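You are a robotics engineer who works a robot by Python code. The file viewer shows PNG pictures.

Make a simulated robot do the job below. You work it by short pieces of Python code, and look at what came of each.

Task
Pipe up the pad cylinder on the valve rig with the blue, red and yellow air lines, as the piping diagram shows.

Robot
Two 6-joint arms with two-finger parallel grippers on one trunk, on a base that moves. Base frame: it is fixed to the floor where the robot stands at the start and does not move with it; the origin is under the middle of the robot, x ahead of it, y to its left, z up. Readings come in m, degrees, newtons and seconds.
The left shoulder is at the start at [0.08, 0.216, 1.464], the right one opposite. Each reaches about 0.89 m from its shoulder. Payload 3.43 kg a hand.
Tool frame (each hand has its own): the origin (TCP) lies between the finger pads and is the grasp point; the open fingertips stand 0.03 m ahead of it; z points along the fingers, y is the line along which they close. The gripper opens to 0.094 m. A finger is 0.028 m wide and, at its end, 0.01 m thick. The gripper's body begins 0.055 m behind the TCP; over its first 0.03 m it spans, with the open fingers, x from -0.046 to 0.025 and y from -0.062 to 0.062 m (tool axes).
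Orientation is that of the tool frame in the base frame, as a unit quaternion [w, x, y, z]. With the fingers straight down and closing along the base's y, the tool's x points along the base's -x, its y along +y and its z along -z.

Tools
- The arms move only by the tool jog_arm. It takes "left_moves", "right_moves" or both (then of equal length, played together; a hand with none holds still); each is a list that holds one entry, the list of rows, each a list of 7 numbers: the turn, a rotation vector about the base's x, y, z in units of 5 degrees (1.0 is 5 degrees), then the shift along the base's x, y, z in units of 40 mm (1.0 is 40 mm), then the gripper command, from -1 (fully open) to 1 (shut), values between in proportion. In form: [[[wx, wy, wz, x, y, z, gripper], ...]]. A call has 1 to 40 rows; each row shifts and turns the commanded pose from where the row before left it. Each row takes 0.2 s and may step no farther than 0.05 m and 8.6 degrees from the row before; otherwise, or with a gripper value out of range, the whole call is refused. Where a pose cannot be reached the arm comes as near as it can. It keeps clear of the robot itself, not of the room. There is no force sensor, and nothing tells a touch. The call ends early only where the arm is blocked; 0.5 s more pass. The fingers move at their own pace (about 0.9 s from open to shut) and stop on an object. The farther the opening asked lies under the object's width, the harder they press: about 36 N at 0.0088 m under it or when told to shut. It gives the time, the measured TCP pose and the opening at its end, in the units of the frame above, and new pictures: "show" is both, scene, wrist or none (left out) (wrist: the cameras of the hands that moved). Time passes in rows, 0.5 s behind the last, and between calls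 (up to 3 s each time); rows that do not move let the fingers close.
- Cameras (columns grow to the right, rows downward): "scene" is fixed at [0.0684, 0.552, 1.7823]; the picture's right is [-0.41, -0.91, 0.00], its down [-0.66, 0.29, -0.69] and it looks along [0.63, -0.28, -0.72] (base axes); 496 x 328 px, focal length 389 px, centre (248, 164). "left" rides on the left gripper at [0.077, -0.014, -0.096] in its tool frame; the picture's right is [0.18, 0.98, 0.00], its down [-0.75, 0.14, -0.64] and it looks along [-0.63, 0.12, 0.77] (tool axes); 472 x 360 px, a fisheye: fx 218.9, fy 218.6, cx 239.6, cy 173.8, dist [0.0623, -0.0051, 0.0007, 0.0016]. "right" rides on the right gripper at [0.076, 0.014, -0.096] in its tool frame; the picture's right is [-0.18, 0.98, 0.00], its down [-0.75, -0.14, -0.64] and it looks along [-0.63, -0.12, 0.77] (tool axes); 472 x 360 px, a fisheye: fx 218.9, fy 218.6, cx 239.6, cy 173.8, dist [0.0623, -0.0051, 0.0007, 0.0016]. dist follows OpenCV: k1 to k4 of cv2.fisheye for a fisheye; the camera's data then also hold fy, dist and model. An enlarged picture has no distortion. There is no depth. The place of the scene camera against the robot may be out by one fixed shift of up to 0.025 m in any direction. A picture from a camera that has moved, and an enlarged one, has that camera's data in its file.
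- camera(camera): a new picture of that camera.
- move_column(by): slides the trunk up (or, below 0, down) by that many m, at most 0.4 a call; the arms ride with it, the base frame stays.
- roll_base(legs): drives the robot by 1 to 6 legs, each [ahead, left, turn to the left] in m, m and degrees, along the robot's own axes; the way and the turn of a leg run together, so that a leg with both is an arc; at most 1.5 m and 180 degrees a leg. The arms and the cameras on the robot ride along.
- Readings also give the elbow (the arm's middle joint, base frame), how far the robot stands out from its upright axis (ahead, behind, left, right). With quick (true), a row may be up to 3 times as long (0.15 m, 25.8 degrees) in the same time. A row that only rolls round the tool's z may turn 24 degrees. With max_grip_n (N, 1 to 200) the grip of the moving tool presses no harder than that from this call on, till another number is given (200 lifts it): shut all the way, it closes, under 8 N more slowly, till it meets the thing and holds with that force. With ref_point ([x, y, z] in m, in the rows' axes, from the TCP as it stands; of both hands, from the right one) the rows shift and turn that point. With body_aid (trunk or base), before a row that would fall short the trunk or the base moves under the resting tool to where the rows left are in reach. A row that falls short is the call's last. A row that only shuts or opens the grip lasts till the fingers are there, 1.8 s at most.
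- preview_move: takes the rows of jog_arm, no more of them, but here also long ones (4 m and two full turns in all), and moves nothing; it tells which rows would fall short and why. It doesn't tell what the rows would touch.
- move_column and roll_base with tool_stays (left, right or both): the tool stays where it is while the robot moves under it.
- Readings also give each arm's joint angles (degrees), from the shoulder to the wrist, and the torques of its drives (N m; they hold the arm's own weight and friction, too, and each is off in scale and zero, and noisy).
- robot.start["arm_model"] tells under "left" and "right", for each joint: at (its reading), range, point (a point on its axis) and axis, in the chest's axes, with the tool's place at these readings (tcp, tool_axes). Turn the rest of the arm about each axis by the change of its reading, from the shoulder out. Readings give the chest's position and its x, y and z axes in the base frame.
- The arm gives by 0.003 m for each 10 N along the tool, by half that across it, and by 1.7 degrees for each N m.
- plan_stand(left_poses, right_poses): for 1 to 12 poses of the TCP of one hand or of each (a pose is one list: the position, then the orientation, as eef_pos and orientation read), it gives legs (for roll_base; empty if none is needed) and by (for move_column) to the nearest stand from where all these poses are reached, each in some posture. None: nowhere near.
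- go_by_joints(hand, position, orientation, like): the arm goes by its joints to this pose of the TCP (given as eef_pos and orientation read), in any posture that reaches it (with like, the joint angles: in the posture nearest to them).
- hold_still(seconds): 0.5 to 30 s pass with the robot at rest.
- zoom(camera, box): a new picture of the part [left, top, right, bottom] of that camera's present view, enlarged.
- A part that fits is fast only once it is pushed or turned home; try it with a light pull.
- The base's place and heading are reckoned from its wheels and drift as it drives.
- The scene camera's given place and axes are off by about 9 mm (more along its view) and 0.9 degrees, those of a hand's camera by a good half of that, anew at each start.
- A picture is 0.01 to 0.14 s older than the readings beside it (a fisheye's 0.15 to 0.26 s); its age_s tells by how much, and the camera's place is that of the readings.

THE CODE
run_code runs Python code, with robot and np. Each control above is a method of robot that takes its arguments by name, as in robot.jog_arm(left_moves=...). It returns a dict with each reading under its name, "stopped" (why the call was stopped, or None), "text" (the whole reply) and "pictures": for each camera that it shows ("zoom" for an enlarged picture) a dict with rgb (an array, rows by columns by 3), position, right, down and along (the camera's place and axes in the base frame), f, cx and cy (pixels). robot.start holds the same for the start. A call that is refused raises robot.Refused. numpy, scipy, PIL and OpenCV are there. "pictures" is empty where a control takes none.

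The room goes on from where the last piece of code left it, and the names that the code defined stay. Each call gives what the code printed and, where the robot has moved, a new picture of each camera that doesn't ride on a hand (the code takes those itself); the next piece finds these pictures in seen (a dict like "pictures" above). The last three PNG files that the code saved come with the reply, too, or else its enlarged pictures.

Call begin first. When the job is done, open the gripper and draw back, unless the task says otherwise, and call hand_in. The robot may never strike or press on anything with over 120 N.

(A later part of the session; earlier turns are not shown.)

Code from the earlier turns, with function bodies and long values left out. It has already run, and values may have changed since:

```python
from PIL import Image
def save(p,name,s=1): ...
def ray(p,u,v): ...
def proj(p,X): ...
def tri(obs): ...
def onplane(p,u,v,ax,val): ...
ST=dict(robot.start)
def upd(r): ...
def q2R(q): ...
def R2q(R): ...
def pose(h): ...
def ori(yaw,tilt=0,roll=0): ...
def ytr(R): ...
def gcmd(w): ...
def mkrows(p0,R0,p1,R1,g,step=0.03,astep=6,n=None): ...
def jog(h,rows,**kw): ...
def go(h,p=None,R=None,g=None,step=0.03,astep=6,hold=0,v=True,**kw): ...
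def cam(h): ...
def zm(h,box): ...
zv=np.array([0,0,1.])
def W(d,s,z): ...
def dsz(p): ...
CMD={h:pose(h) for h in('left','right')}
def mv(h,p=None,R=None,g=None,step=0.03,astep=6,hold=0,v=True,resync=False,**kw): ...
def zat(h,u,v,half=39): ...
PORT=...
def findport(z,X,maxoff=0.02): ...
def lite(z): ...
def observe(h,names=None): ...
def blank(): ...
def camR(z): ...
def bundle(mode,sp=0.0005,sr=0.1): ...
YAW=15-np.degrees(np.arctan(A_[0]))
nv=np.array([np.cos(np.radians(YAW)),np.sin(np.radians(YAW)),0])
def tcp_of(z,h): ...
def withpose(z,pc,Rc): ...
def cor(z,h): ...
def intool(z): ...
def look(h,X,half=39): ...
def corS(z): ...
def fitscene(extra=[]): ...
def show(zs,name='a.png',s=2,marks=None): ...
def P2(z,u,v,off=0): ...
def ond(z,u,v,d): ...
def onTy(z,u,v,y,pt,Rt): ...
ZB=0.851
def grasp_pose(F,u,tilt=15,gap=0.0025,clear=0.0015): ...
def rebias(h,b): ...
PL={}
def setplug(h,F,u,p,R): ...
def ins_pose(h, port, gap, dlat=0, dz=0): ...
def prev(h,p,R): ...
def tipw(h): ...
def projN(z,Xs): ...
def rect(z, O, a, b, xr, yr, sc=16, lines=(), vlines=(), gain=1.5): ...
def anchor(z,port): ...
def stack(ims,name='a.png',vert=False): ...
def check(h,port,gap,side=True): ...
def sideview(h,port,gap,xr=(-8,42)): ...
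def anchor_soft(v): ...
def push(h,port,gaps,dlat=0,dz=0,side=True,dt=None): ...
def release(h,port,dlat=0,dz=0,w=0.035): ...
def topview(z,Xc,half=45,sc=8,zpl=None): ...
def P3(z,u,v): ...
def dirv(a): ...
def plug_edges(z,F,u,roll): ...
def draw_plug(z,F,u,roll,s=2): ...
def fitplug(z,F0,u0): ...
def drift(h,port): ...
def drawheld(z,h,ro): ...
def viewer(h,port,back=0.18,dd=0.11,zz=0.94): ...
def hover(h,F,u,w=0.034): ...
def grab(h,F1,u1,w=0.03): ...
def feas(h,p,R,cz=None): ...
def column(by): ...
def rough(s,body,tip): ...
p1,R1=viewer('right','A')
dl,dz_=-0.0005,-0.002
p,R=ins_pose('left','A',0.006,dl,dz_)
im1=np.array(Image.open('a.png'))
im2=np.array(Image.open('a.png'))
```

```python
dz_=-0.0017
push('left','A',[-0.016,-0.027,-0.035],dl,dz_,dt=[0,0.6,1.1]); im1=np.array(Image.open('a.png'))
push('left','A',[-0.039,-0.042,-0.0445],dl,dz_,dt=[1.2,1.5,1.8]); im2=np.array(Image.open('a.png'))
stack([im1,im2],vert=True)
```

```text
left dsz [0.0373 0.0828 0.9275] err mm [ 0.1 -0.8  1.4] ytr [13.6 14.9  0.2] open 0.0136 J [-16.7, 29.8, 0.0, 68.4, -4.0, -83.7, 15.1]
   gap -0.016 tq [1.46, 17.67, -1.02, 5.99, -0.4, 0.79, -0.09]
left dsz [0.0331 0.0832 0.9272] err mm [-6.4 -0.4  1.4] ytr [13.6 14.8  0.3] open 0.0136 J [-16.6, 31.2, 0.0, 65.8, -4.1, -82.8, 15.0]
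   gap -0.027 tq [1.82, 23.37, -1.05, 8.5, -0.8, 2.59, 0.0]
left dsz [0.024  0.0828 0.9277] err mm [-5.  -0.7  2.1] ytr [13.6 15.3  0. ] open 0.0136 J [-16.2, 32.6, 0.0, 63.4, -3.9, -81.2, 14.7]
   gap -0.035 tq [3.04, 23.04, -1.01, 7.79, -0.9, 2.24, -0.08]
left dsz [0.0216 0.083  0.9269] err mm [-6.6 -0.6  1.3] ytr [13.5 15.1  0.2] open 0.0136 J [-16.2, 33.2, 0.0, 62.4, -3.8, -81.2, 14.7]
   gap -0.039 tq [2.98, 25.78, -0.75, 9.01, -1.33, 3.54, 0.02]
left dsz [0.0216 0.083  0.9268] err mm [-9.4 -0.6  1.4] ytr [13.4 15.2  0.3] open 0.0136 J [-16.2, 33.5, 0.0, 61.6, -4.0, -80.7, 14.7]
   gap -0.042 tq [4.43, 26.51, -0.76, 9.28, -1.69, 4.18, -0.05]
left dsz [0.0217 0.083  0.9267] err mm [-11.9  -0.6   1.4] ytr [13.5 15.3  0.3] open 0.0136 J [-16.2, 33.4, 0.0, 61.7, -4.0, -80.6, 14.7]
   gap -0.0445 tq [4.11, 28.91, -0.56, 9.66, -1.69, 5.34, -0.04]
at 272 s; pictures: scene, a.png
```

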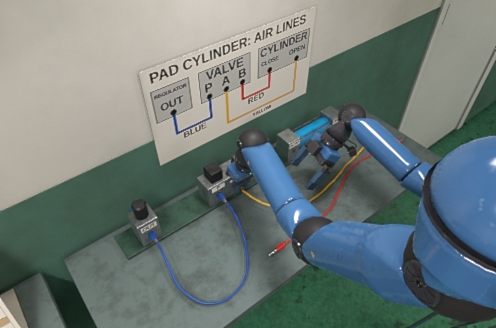

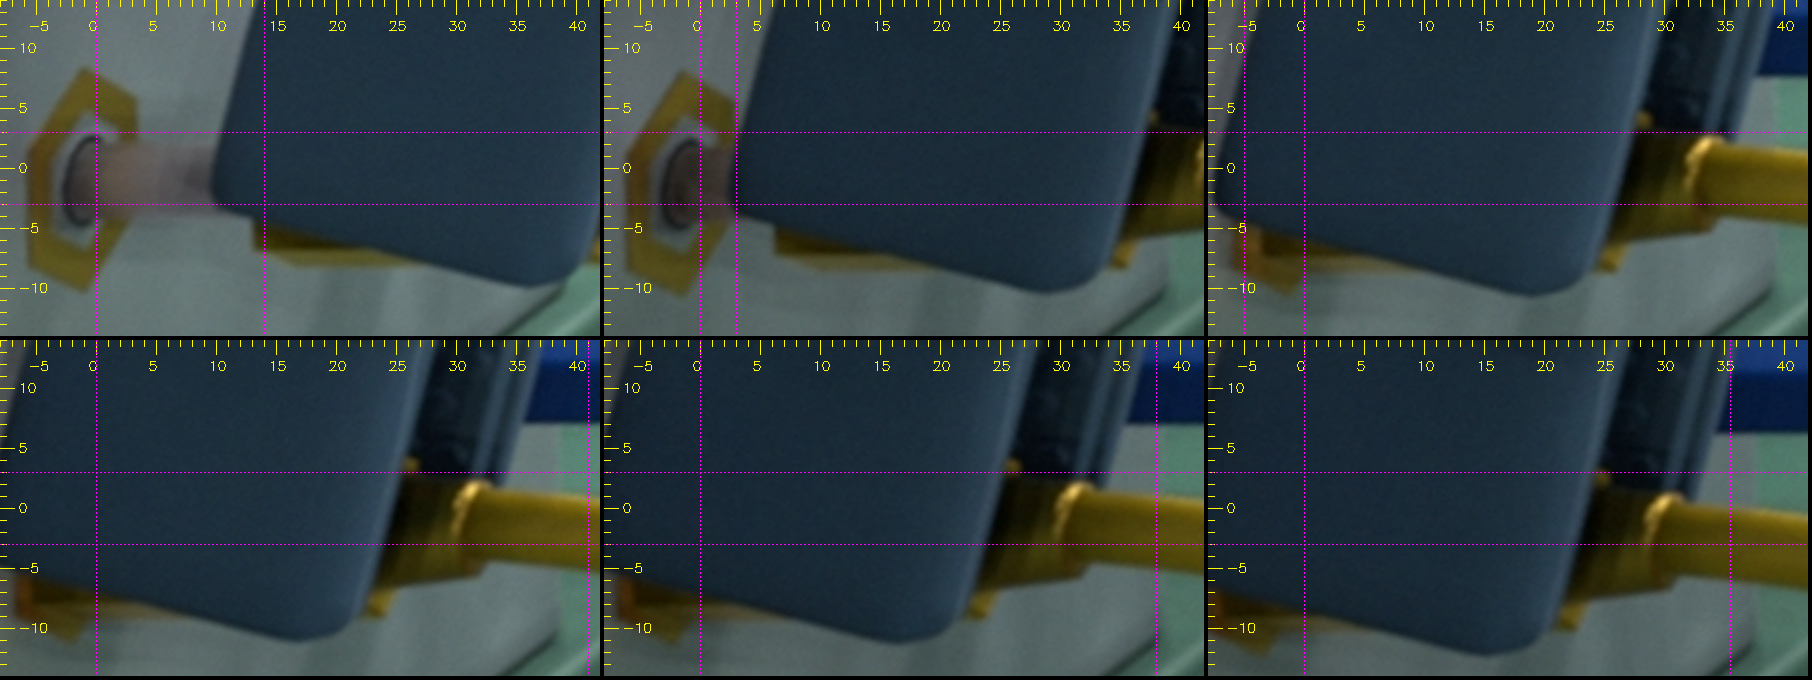

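```python
push('left','A',[-0.0315,-0.027],dl,dz_,dt=[0,-0.4],side=False)
def release(h,port,dlat=0,dz=0,w=0.035,g0=-0.030):
    p,R=ins_pose(h,port,g0,dlat,dz); mv(h,p,R,step=0.002,hold=1); print(ST[h+'_joint torques'])
    mv(h,g=gcmd(w),hold=3)
    mv(h,p-0.006*nv+0.004*zv,R,step=0.004)
    mv(h,p-0.035*nv+0.06*zv,R,step=0.015)
release('left','A',dl,dz_,g0=-0.031)
v=look('right',PORT['A']-0.015*nv,39); z=look('left',PORT['A']-0.015*nv,39); show([v,z])
```

```text
left dsz [0.0215 0.0831 0.9268] err mm [ 0.4 -0.5  0.7] ytr [13.3 15.2  0.1] open 0.0136 J [-16.3, 32.6, 0.0, 63.7, -3.9, -81.7, 14.7]
   gap -0.0315 tq [0.24, 19.09, -0.76, 7.12, -0.41, 0.66, 0.02]
left dsz [0.0216 0.0832 0.9268] err mm [ 4.6 -0.4  0.6] ytr [13.3 15.  -0. ] open 0.0136 J [-16.2, 32.2, 0.0, 64.5, -3.7, -82.0, 14.6]
   gap -0.027 tq [0.52, 16.69, -0.81, 5.21, -0.09, -1.23, -0.06]
left dsz [0.0216 0.0833 0.9268] err mm [ 0.9 -0.3  0.7] ytr [13.2 15.  -0. ] open 0.0136 J [-16.1, 32.6, 0.0, 63.6, -3.6, -81.6, 14.4]
[0.83, 17.89, -0.71, 6.74, -0.47, -0.1, 0.01]
left dsz [0.0223 0.0834 0.9257] err mm [ 0.1 -0.2 -0.4] ytr [13.2 15.  -0. ] open 0.0357 J [-16.1, 32.5, 0.0, 63.8, -3.6, -81.7, 14.4]
left dsz [0.0282 0.084  0.9301] err mm [0.2 0.4 0. ] ytr [13.2 15.1 -0. ] open 0.0357 J [-16.3, 31.4, 0.0, 66.2, -3.7, -83.0, 14.5]
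left dsz [0.0572 0.0843 0.987 ] err mm [0.2 0.7 0.9] ytr [13.2 15.1 -0. ] open 0.0357 J [-17.1, 27.7, 0.0, 82.5, -3.9, -95.7, 14.4]
at 279 s; pictures: scene, a.png
```

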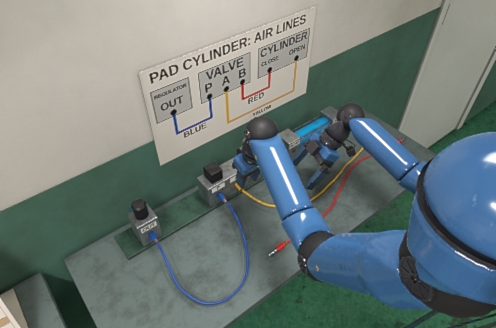

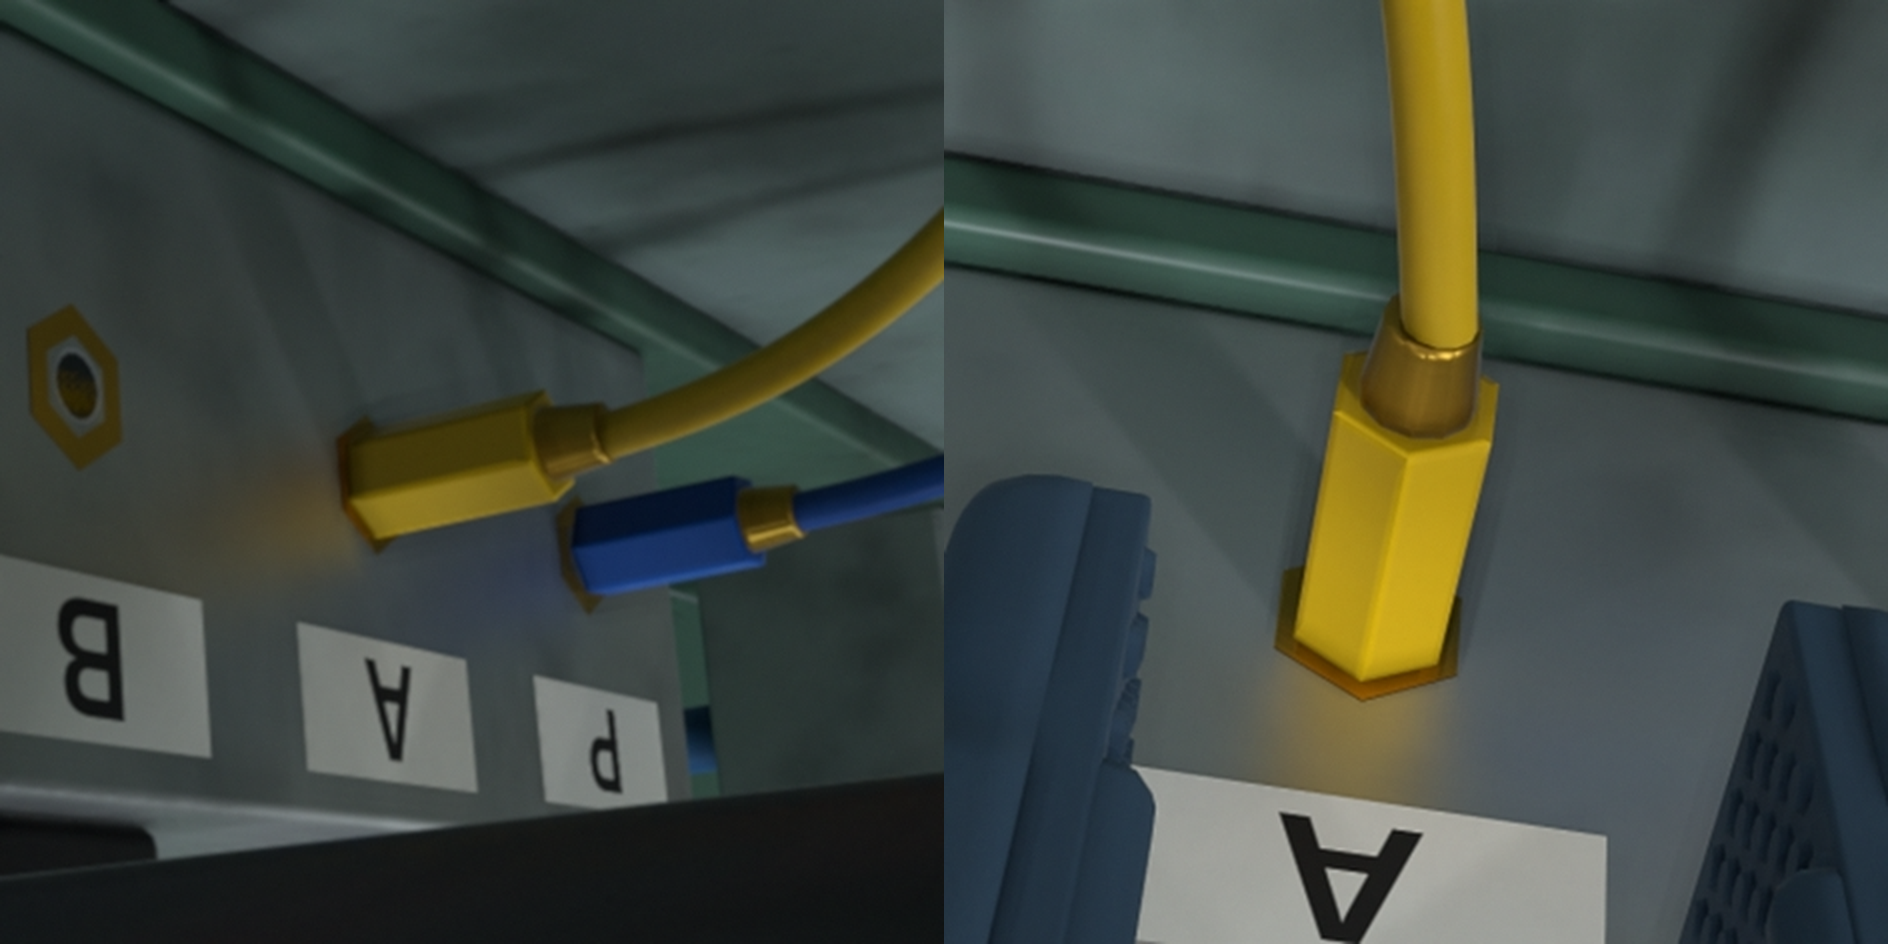

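```python
def grasp_pose(F,u,tilt=15,gap=0.0037,clear=0.0015):
    R=ori(np.degrees(np.arctan2(u[1],u[0])),tilt)
    fc=R@np.array([-0.014,0,0.03]); rc=R@np.array([0.014,0,0.03])
    p=np.array(F,float)-u*(gap+fc@u); p[2]=ZB+clear-rc[2]
    return p,R
rebias('left',[0,0,0.0008])
mv('right',W(0.13,-0.22,0.97),ori(YAW+45,35),astep=7)
mv('right',W(0.18,-0.52,1.0),ori(YAW,30),astep=7)
mv('left',W(0.15,0.42,1.0),ori(YAW,30),astep=7)
s=corS(zm('scene',[90,90,430,328])); show([s],'b.png',3)
```

```text
right dsz [ 0.1294 -0.221   0.9701] err mm [ 0.6 -1.   0.1] ytr [58.5 35.   0. ] open 0.0939 J [15.6, 7.1, 0.0, 104.1, 29.5, -91.3, -53.1]
right dsz [ 0.179  -0.5209  0.998 ] err mm [ 1.  -0.9 -2. ] ytr [13.6 29.7 -0.1] open 0.0939 J [46.5, 16.1, 0.0, 99.1, 20.5, -93.0, -39.9]
left dsz [0.1519 0.4222 0.9974] err mm [-1.9  2.2 -2.6] ytr [13.6 29.8  0.3] open 0.0357 J [28.0, 10.7, 0.0, 106.5, 14.1, -90.6, -26.2]
at 286 s; pictures: scene, b.png
```

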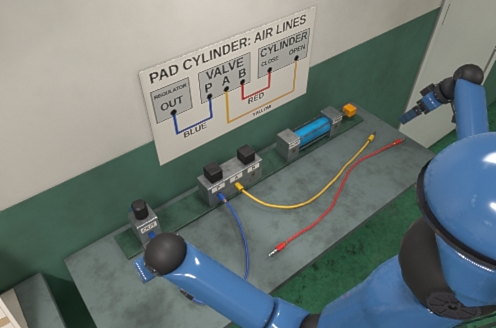

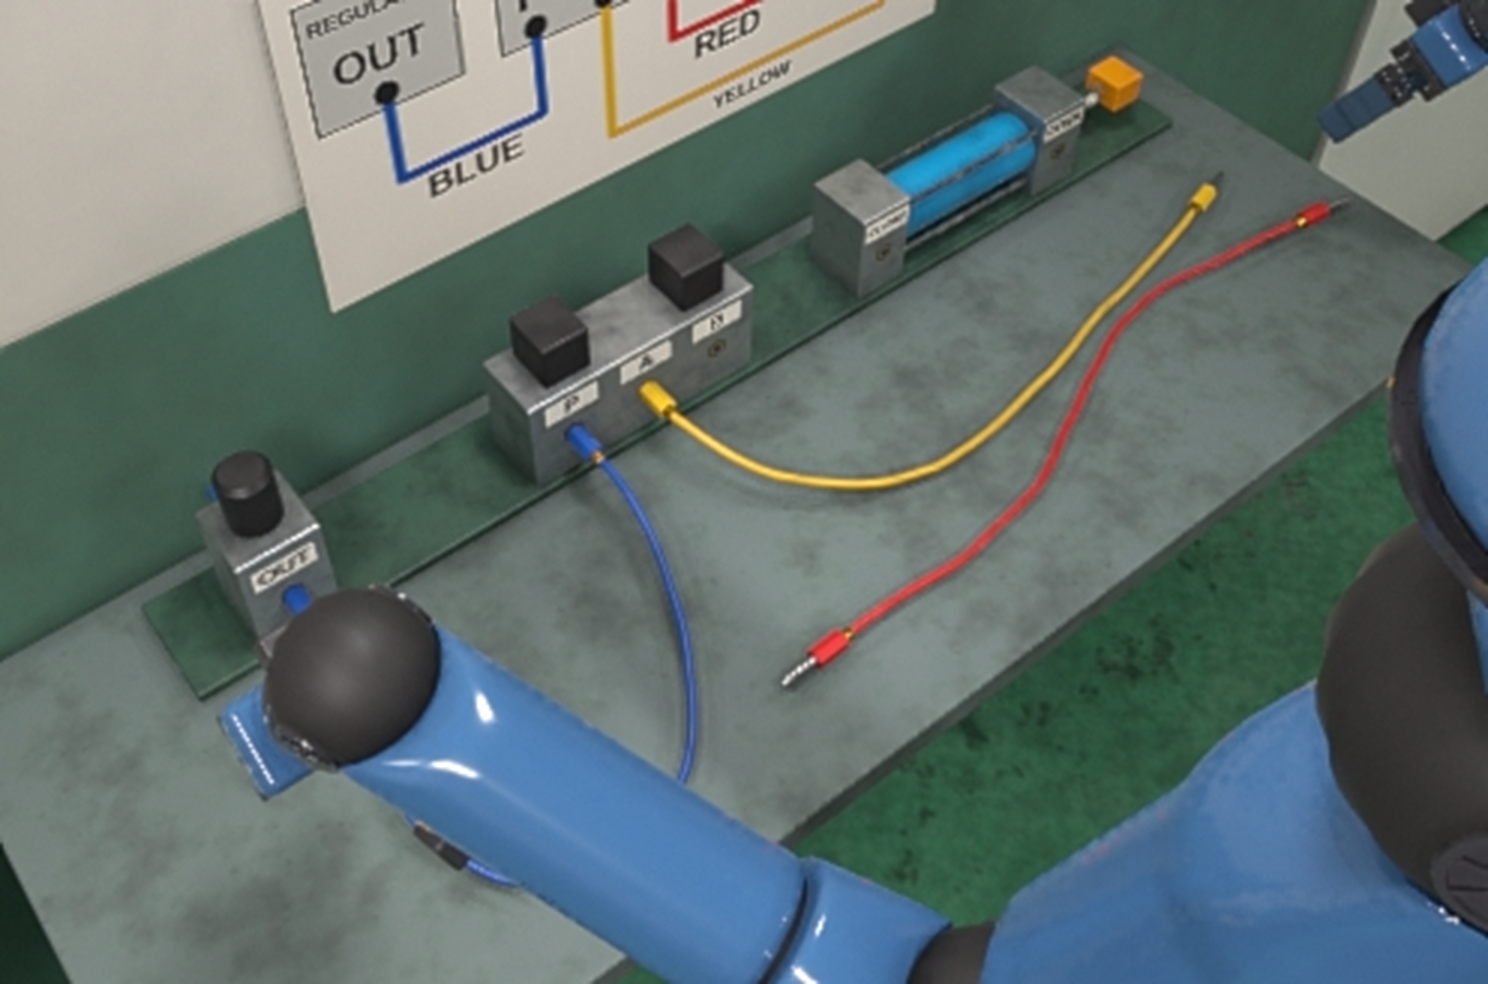

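```python
rebias('left',[-0.0005,0.0005,-0.001])
F,u=rough(s,(828,647),(783,683))
gp,gR=grasp_pose(F,u); print(feas('left',gp+0.07*zv,gR),feas('left',gp+0.035*zv,gR))
def hover(h,F,u,w=0.034,up=0.07):
    gp,gR=grasp_pose(F,u)
    mv(h,gp+up*zv,gR,astep=7,g=gcmd(w))
    mv(h,gp+0.035*zv,gR,hold=2)
    z=look(h,F,50); F1,u1,ro=fitplug(z,F,u); stack([draw_plug(z,F1,u1,ro)]); save(cam(h),'b.png',2)
    return F1,u1,ro
mv('left',W(0.19,0.15,0.96),ori(YAW+35,22),astep=7)
F1,u1,ro=hover('left',F,u,up=0.045)
```

```text
body [0.2263 0.1027 0.858 ] yaw 106.95541507794346
(0.495, 112.5) (0.514, 106.7)
left dsz [0.1915 0.1508 0.9637] err mm [-1.5  0.8  3.7] ytr [48.5 22.2  0.1] open 0.0357 J [-20.0, 4.2, 0.0, 110.4, -18.0, -100.5, 47.8]
left dsz [0.2296 0.0928 0.9316] err mm [-2.1  0.1  1.5] ytr [107.   15.3   0. ] open 0.0349 J [-27.4, 11.2, 0.0, 97.0, -14.6, -115.2, 113.9]
left dsz [0.2296 0.0922 0.9195] err mm [-2.  -0.6 -0.6] ytr [106.9  15.2   0.1] open 0.0349 J [-27.4, 11.0, 0.0, 95.4, -14.4, -113.4, 114.2]
fit [np.float64(-1.301), np.float64(-1.3), np.float64(-1.3), np.float64(-1.3), np.float64(-1.3)] F [0.2287 0.1171 0.858 ] yaw 105.6 roll 0.7 shift [-0.6 -0.3]
at 292 s; pictures: scene, a.png, b.png
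```

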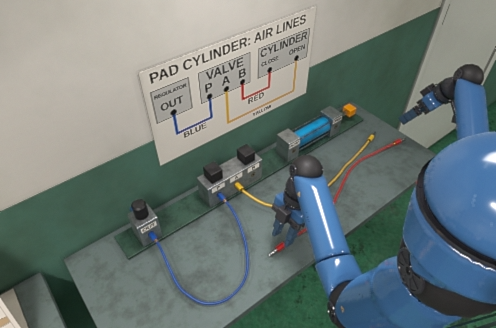

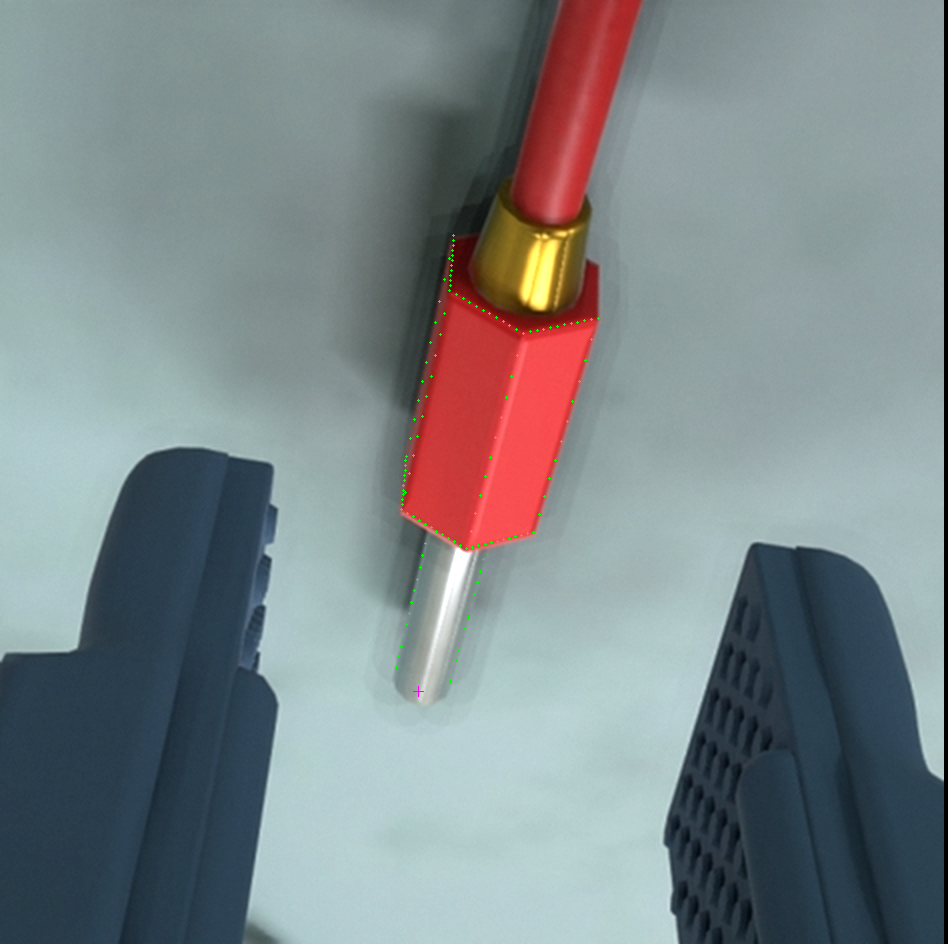

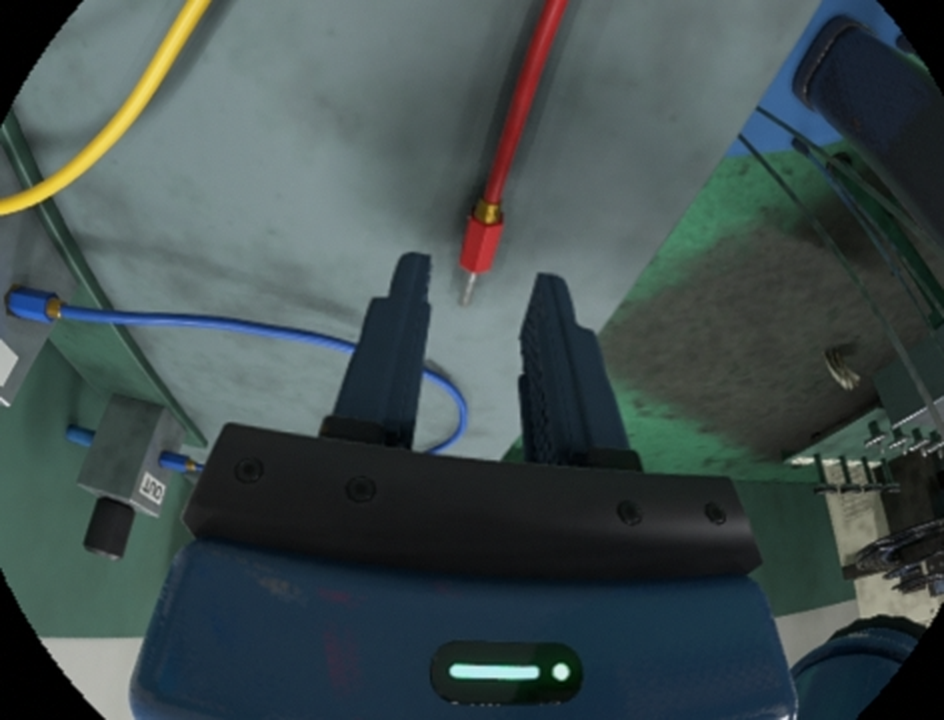

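```python
rebias('left',[-0.0012,0,0.0003])
grab('left',F1,u1); PL['left']['F'][1]=-0.0007
mv('left',CMD['left'][0]+0.025*zv,step=0.007)
mv('left',W(0.18,0.095,0.945),ori(YAW+70,15),step=0.01,astep=4)
mv('left',W(0.115,0.06,0.965),ori(YAW+30,15),step=0.01,astep=4)
p,R=ins_pose('left','B',0.03)
mv('left',p+0.03*zv,R,step=0.01,astep=4)
mv('left',p,R,step=0.01,hold=2)
s2=corS(zm('scene',[90,90,430,328])); show([s2],'b.png',2)
```

```text
left dsz [0.2277 0.0919 0.8963] err mm [ 0.1 -0.2 -0.8] ytr [105.5  15.3   0.2] open 0.0304 J [-27.5, 10.5, 0.0, 91.7, -14.2, -109.1, 114.1]
fit [np.float64(-1.24), np.float64(-1.24), np.float64(-1.24), np.float64(-1.239), np.float64(-1.239)] F [0.2302 0.1178 0.858 ] yaw 105.8 roll 1.1 shift [0.7 1.5]
left dsz [0.229  0.0921 0.8856] err mm [-0.3 -0.4  1. ] ytr [105.5  15.3   0.2] open 0.0304 J [-27.4, 10.3, 0.0, 90.0, -14.0, -107.2, 114.6]
left dsz [0.2288 0.092  0.8853] err mm [-0.1 -0.6  0.7] ytr [105.5  15.3   0.2] open 0.0133 J [-27.4, 10.3, 0.0, 89.9, -14.0, -107.1, 114.6]
plug in tool [-0.0173  0.      0.0327] [-0.9646  0.      0.2636]
left dsz [0.2273 0.0914 0.9097] err mm [ 1.4 -1.1  0.1] ytr [105.5  15.2   0.1] open 0.0133 J [-27.4, 10.8, 0.0, 93.8, -14.4, -111.3, 113.4]
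left dsz [0.1775 0.0943 0.9453] err mm [ 2.5 -0.7  0.3] ytr [83.6 15.3  0.2] open 0.0133 J [-25.1, 15.6, 0.0, 93.6, -16.1, -109.7, 88.2]
left dsz [0.1127 0.059  0.9663] err mm [ 2.3 -1.   1.3] ytr [43.3 14.9 -0.1] open 0.0133 J [-24.5, 22.3, 0.0, 87.5, -12.0, -100.3, 49.6]
left dsz [0.0845 0.0189 0.9585] err mm [ 0.8 -0.1  0.2] ytr [13.2 15.3 -0. ] open 0.0133 J [-25.0, 26.0, 0.0, 80.3, -5.9, -92.2, 22.2]
left dsz [0.0844 0.0187 0.929 ] err mm [ 0.8 -0.3  0.7] ytr [13.2 15.2 -0.1] open 0.0133 J [-25.0, 25.5, 0.0, 75.7, -5.9, -87.1, 22.8]
at 305 s; pictures: scene, a.png, b.png
```

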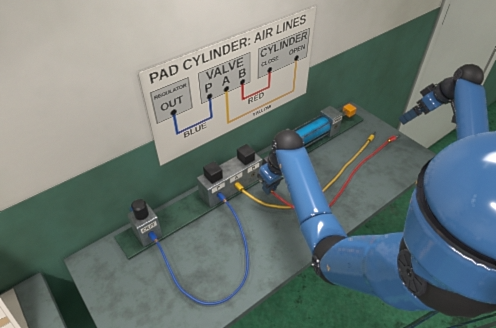

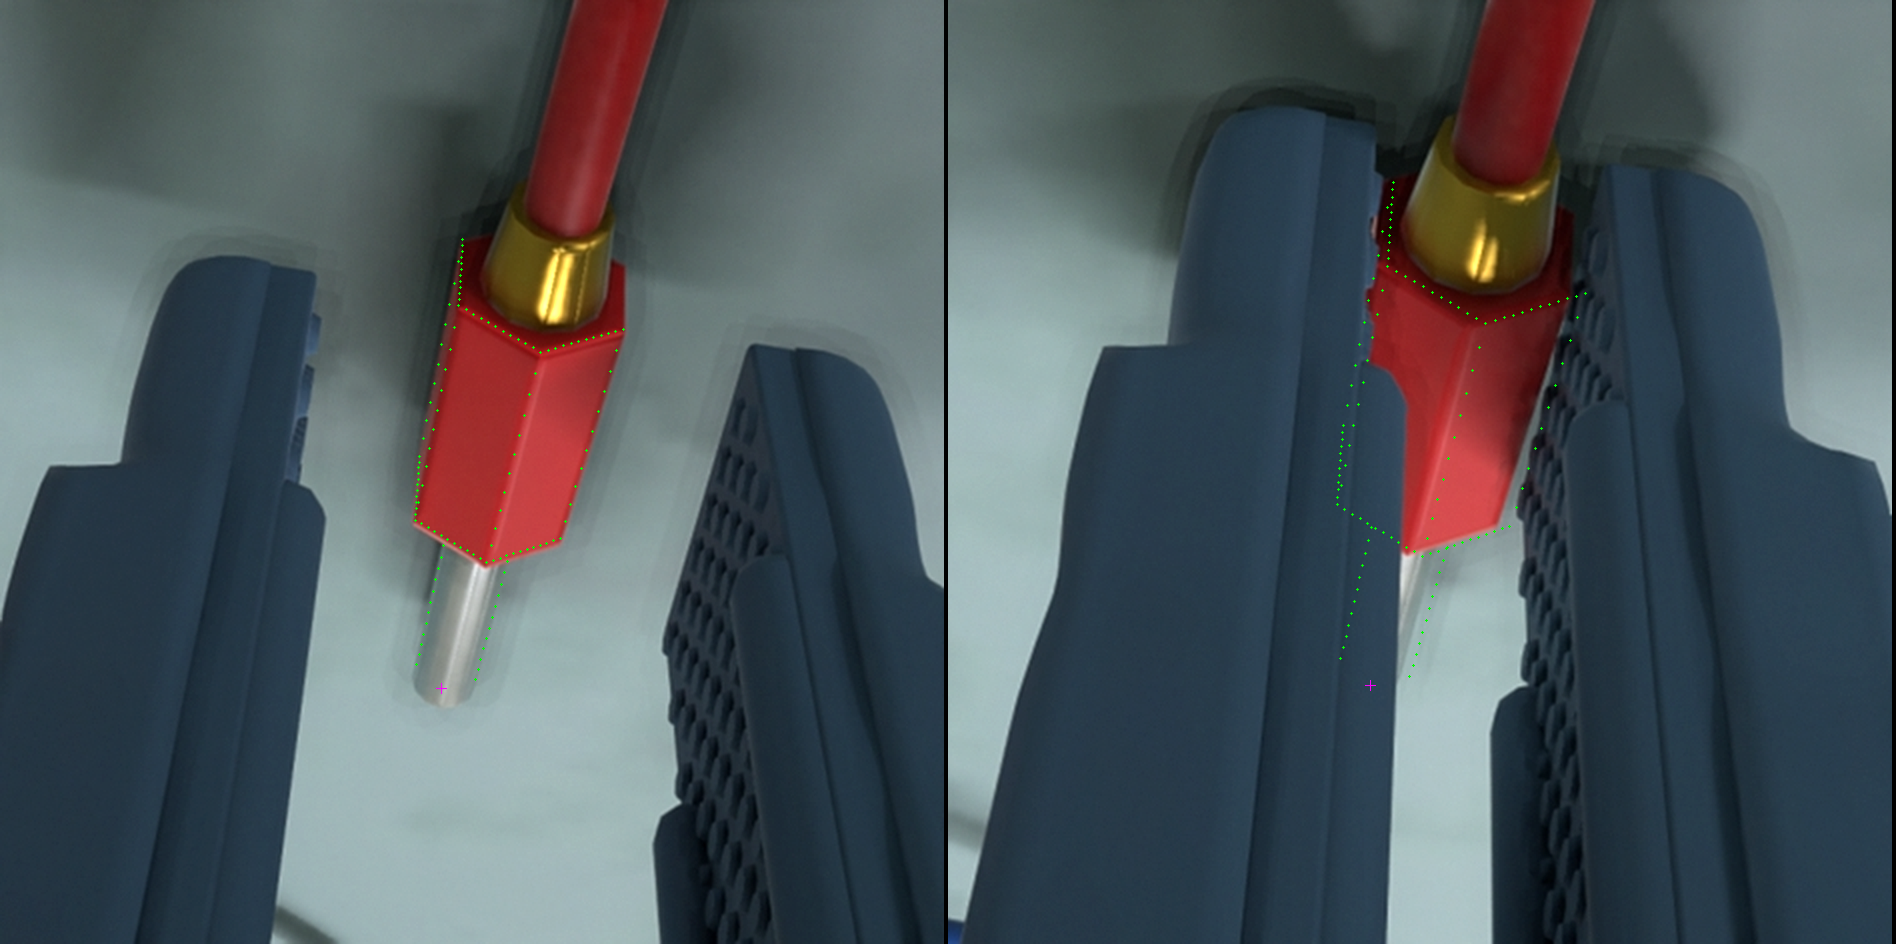

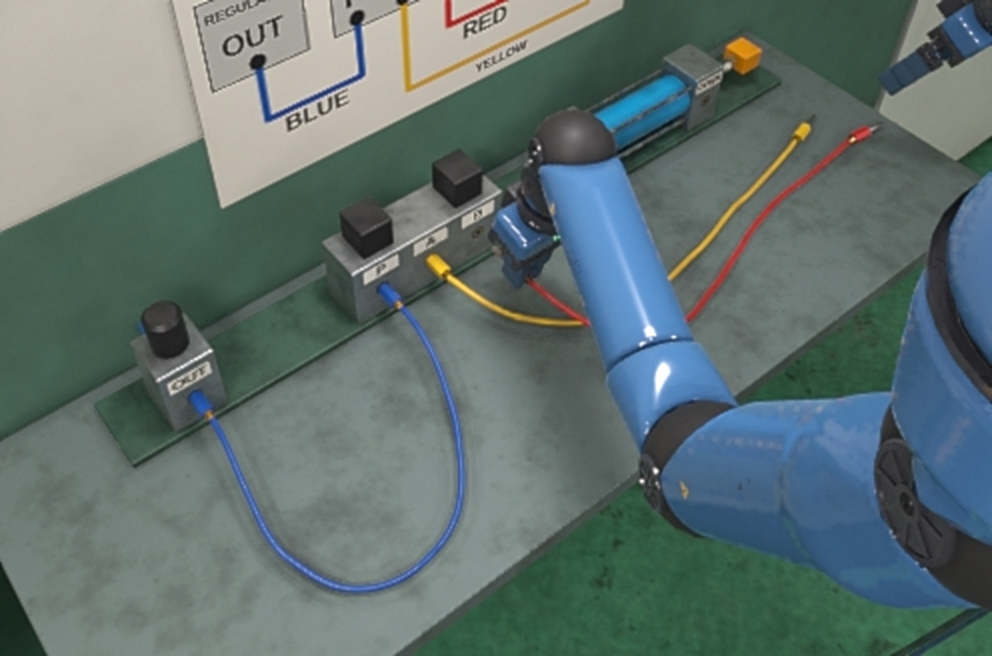

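```python
rebias('left',[0.001,0,0.0005])
p1,R1=viewer('right','B')
mv('right',W(0.13,-0.29,0.965),ori(YAW+45,35),astep=7)
mv('right',p1,R1,hold=2)
p,R=ins_pose('left','B',0.007); mv('left',p,R,step=0.005,hold=3)
check('left','B',0.007)
```

```text
right dsz [ 0.129  -0.2913  0.9637] err mm [ 1.  -1.3 -1.3] ytr [58.5 34.8  0.2] open 0.0939 J [25.1, 10.5, 0.0, 98.6, 32.3, -94.1, -61.7]
right dsz [ 0.109  -0.1629  0.9395] err mm [ 1.  -1.1 -0.5] ytr [85.7 34.7  0.1] open 0.0939 J [9.6, 15.5, 0.0, 87.3, 34.1, -95.1, -74.6]
left dsz [0.0621 0.0202 0.9299] err mm [0.1 1.3 1.6] ytr [13.2 15.2 -0.1] open 0.0133 J [-24.0, 29.1, 0.0, 69.9, -5.7, -84.8, 22.1]
anchor shift mm [ 0.9 -0.   1. ]
at 310 s; pictures: scene, a.png
```

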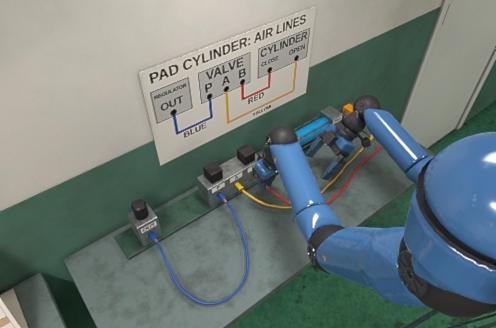

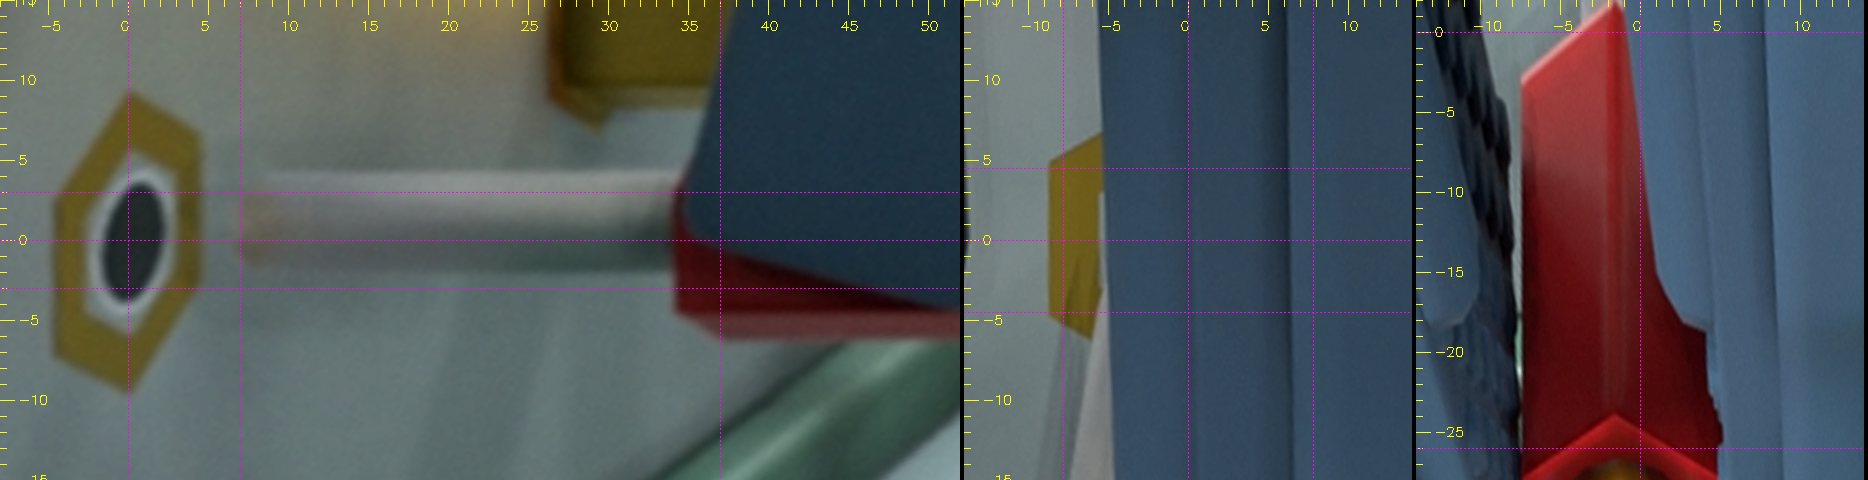

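```python
dl,dz_=-0.0004,-0.0008
print(ST['left_joint torques'])
push('left','B',[0.002,-0.005,-0.012],dl,dz_)
```

```text
[0.25, 18.04, -0.37, 6.73, -0.19, 0.4, -0.1]
left dsz [0.0559 0.0182 0.9292] err mm [ 1.3 -0.3  1.7] ytr [13.3 15.3 -0.2] open 0.0133 J [-23.9, 30.0, 0.0, 68.2, -5.7, -84.0, 22.0]
   gap 0.002 tq [0.25, 17.91, -0.61, 6.84, -0.14, 0.28, -0.08]
left dsz [0.0497 0.019  0.9286] err mm [0.6 0.4 1.1] ytr [13.2 15.2 -0.1] open 0.0133 J [-23.6, 31.2, 0.0, 66.2, -5.5, -83.2, 21.7]
   gap -0.005 tq [0.05, 19.24, -0.89, 6.25, -0.34, 0.35, 0.0]
left dsz [0.0449 0.0192 0.9271] err mm [-1.6  0.6 -0.4] ytr [13.2 15.1 -0.1] open 0.0133 J [-23.3, 32.6, 0.0, 63.8, -5.4, -82.3, 21.5]
   gap -0.012 tq [1.37, 20.05, -0.76, 6.96, -0.6, 0.9, -0.04]
at 313 s; pictures: scene, a.png
```

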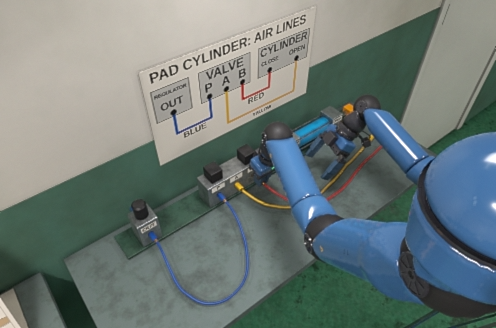

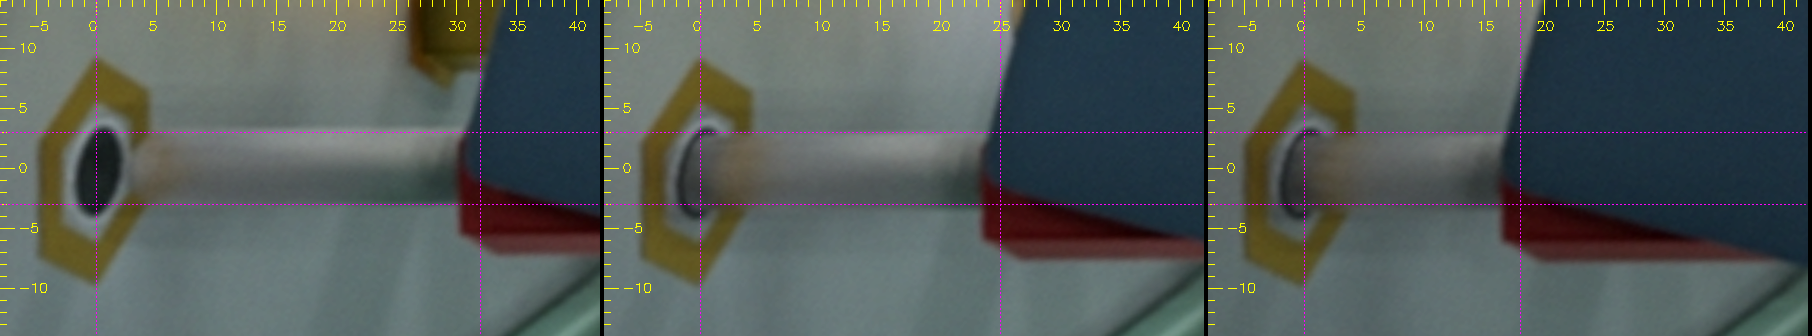

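```python
push('left','B',[-0.020,-0.028,-0.035],dl,dz_,dt=[0.1,0.6,1.0]); im1=np.array(Image.open('a.png'))
push('left','B',[-0.038,-0.041,-0.0435],dl,dz_,dt=[1.1,1.4,1.7]); im2=np.array(Image.open('a.png'))
stack([im1,im2],vert=True)
```

```text
left dsz [0.0365 0.0184 0.9297] err mm [-1.2 -0.2  2.3] ytr [13.2 14.9 -0.1] open 0.0133 J [-23.0, 34.1, 0.0, 61.2, -5.3, -81.4, 21.3]
   gap -0.02 tq [2.54, 21.98, -0.64, 7.22, -0.87, 1.41, -0.09]
left dsz [0.0317 0.0188 0.9283] err mm [-4.2  0.2  1.1] ytr [13.  14.9  0. ] open 0.0133 J [-22.7, 35.3, 0.0, 59.0, -5.2, -80.4, 20.9]
   gap -0.028 tq [3.59, 23.86, -0.94, 8.25, -1.37, 2.27, -0.01]
left dsz [0.0246 0.0182 0.9276] err mm [-3.8 -0.4  0.6] ytr [13.1 15.3  0.4] open 0.0133 J [-22.8, 36.6, 0.0, 56.6, -5.8, -79.3, 21.2]
   gap -0.035 tq [2.39, 25.47, -0.87, 9.49, -1.14, 2.69, -0.12]
left dsz [0.0245 0.0182 0.9276] err mm [-6.7 -0.4  0.6] ytr [13.1 15.2  0.3] open 0.0133 J [-22.7, 36.9, 0.0, 55.9, -5.7, -79.0, 21.1]
   gap -0.038 tq [3.34, 27.09, -0.88, 9.04, -1.42, 3.72, -0.03]
left dsz [0.0244 0.0181 0.9275] err mm [-9.5 -0.5  0.7] ytr [13.1 15.1  0.5] open 0.0133 J [-22.7, 37.2, 0.0, 55.2, -5.7, -78.8, 21.1]
   gap -0.041 tq [4.88, 29.69, -0.41, 10.47, -1.85, 4.74, -0.11]
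left dsz [0.0241 0.0187 0.9284] err mm [-11.5   0.1   1.7] ytr [13.2 15.1  0.2] open 0.0133 J [-22.6, 37.3, 0.0, 55.0, -5.6, -78.5, 21.1]
   gap -0.0435 tq [6.12, 30.3, -0.55, 11.17, -2.01, 5.29, -0.14]
at 319 s; pictures: scene, a.png
```

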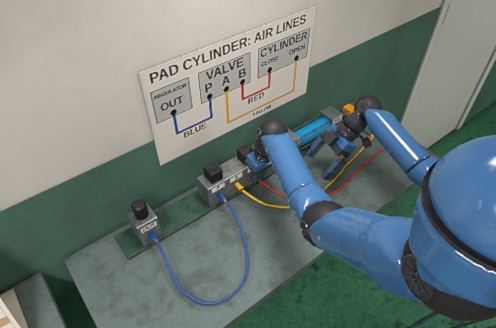

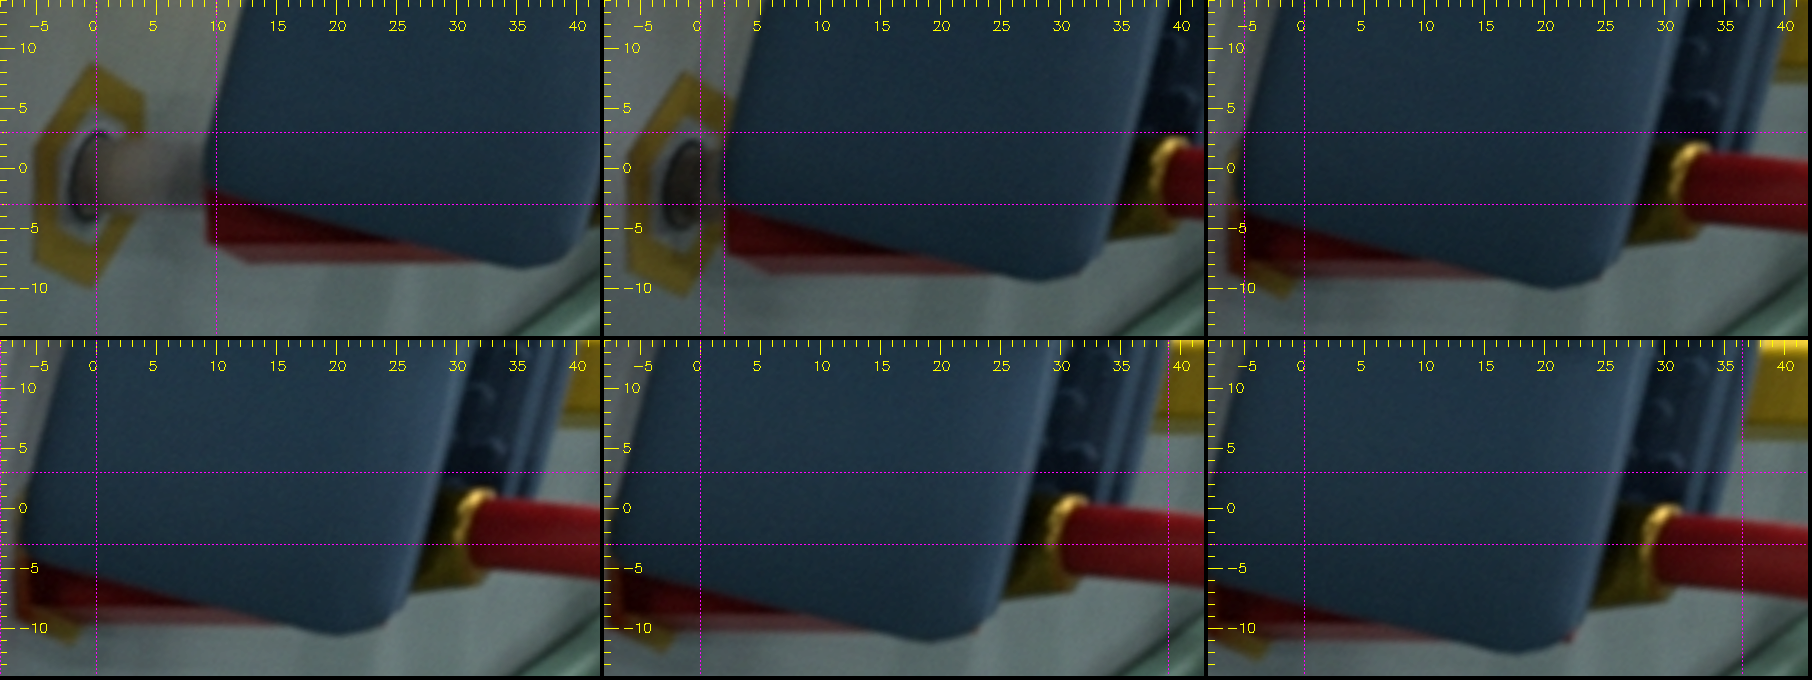

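```python
push('left','B',[-0.031,-0.0265],dl,dz_,dt=[0,-0.4],side=False)
release('left','B',dl,dz_,g0=-0.0305)
v=look('right',PORT['B']-0.015*nv,39); z=look('left',PORT['B']-0.015*nv,39); show([v,z])
mv('right',W(0.13,-0.29,0.98),ori(YAW+45,35),astep=7)
mv('right',W(0.2,-0.56,1.0),ori(YAW,30),astep=7)
mv('left',W(0.15,0.42,1.0),ori(YAW,30),astep=7)
s=corS(zm('scene',[90,90,430,328])); show([s],'b.png',3)
```

```text
left dsz [0.0241 0.0188 0.9285] err mm [0.1 0.2 1. ] ytr [13.2 15.  -0. ] open 0.0133 J [-22.7, 36.2, 0.0, 57.4, -5.4, -79.5, 21.1]
   gap -0.031 tq [1.09, 21.64, -0.64, 7.8, -0.41, 0.6, -0.13]
left dsz [0.0241 0.0188 0.9287] err mm [4.5 0.2 1.1] ytr [13.2 14.9  0. ] open 0.0133 J [-22.7, 35.9, 0.0, 58.1, -5.4, -79.9, 21.1]
   gap -0.0265 tq [-0.51, 17.59, -1.01, 6.29, -0.03, -1.08, -0.08]
left dsz [0.0241 0.0189 0.9288] err mm [0.7 0.3 1.3] ytr [13.1 14.9 -0.1] open 0.0133 J [-22.6, 36.4, 0.0, 57.1, -5.3, -79.6, 21.0]
[0.31, 21.31, -0.73, 6.99, -0.38, 0.57, -0.05]
left dsz [0.0239 0.0192 0.9287] err mm [0.8 0.6 1.2] ytr [13.3 15.3  0.4] open 0.0355 J [-22.8, 36.4, 0.0, 57.2, -5.9, -79.5, 21.1]
left dsz [0.0302 0.0182 0.9314] err mm [ 0.5 -0.4 -0.1] ytr [13.3 15.3  0.4] open 0.0355 J [-23.0, 35.3, 0.0, 59.8, -5.9, -81.0, 21.2]
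left dsz [0.0608 0.019  0.9866] err mm [-1.   0.4 -0.9] ytr [13.1 15.3  0.3] open 0.0355 J [-24.2, 30.7, 0.0, 77.5, -6.1, -94.2, 21.0]
right dsz [ 0.1287 -0.2902  0.9781] err mm [ 1.3 -0.2 -1.9] ytr [58.4 34.6  0.2] open 0.0939 J [24.9, 10.9, 0.0, 100.7, 32.4, -96.2, -60.1]
right dsz [ 0.1991 -0.5599  0.9976] err mm [ 0.9  0.1 -2.4] ytr [13.6 29.8  0.2] open 0.0939 J [52.0, 18.5, 0.0, 95.3, 22.7, -93.5, -45.0]
left dsz [0.1513 0.4198 1.0005] err mm [-1.3 -0.2  0.5] ytr [13.3 29.8  0.3] open 0.0355 J [27.8, 10.8, 0.0, 106.8, 13.9, -90.9, -26.2]
at 333 s; pictures: scene, a.png, b.png
```

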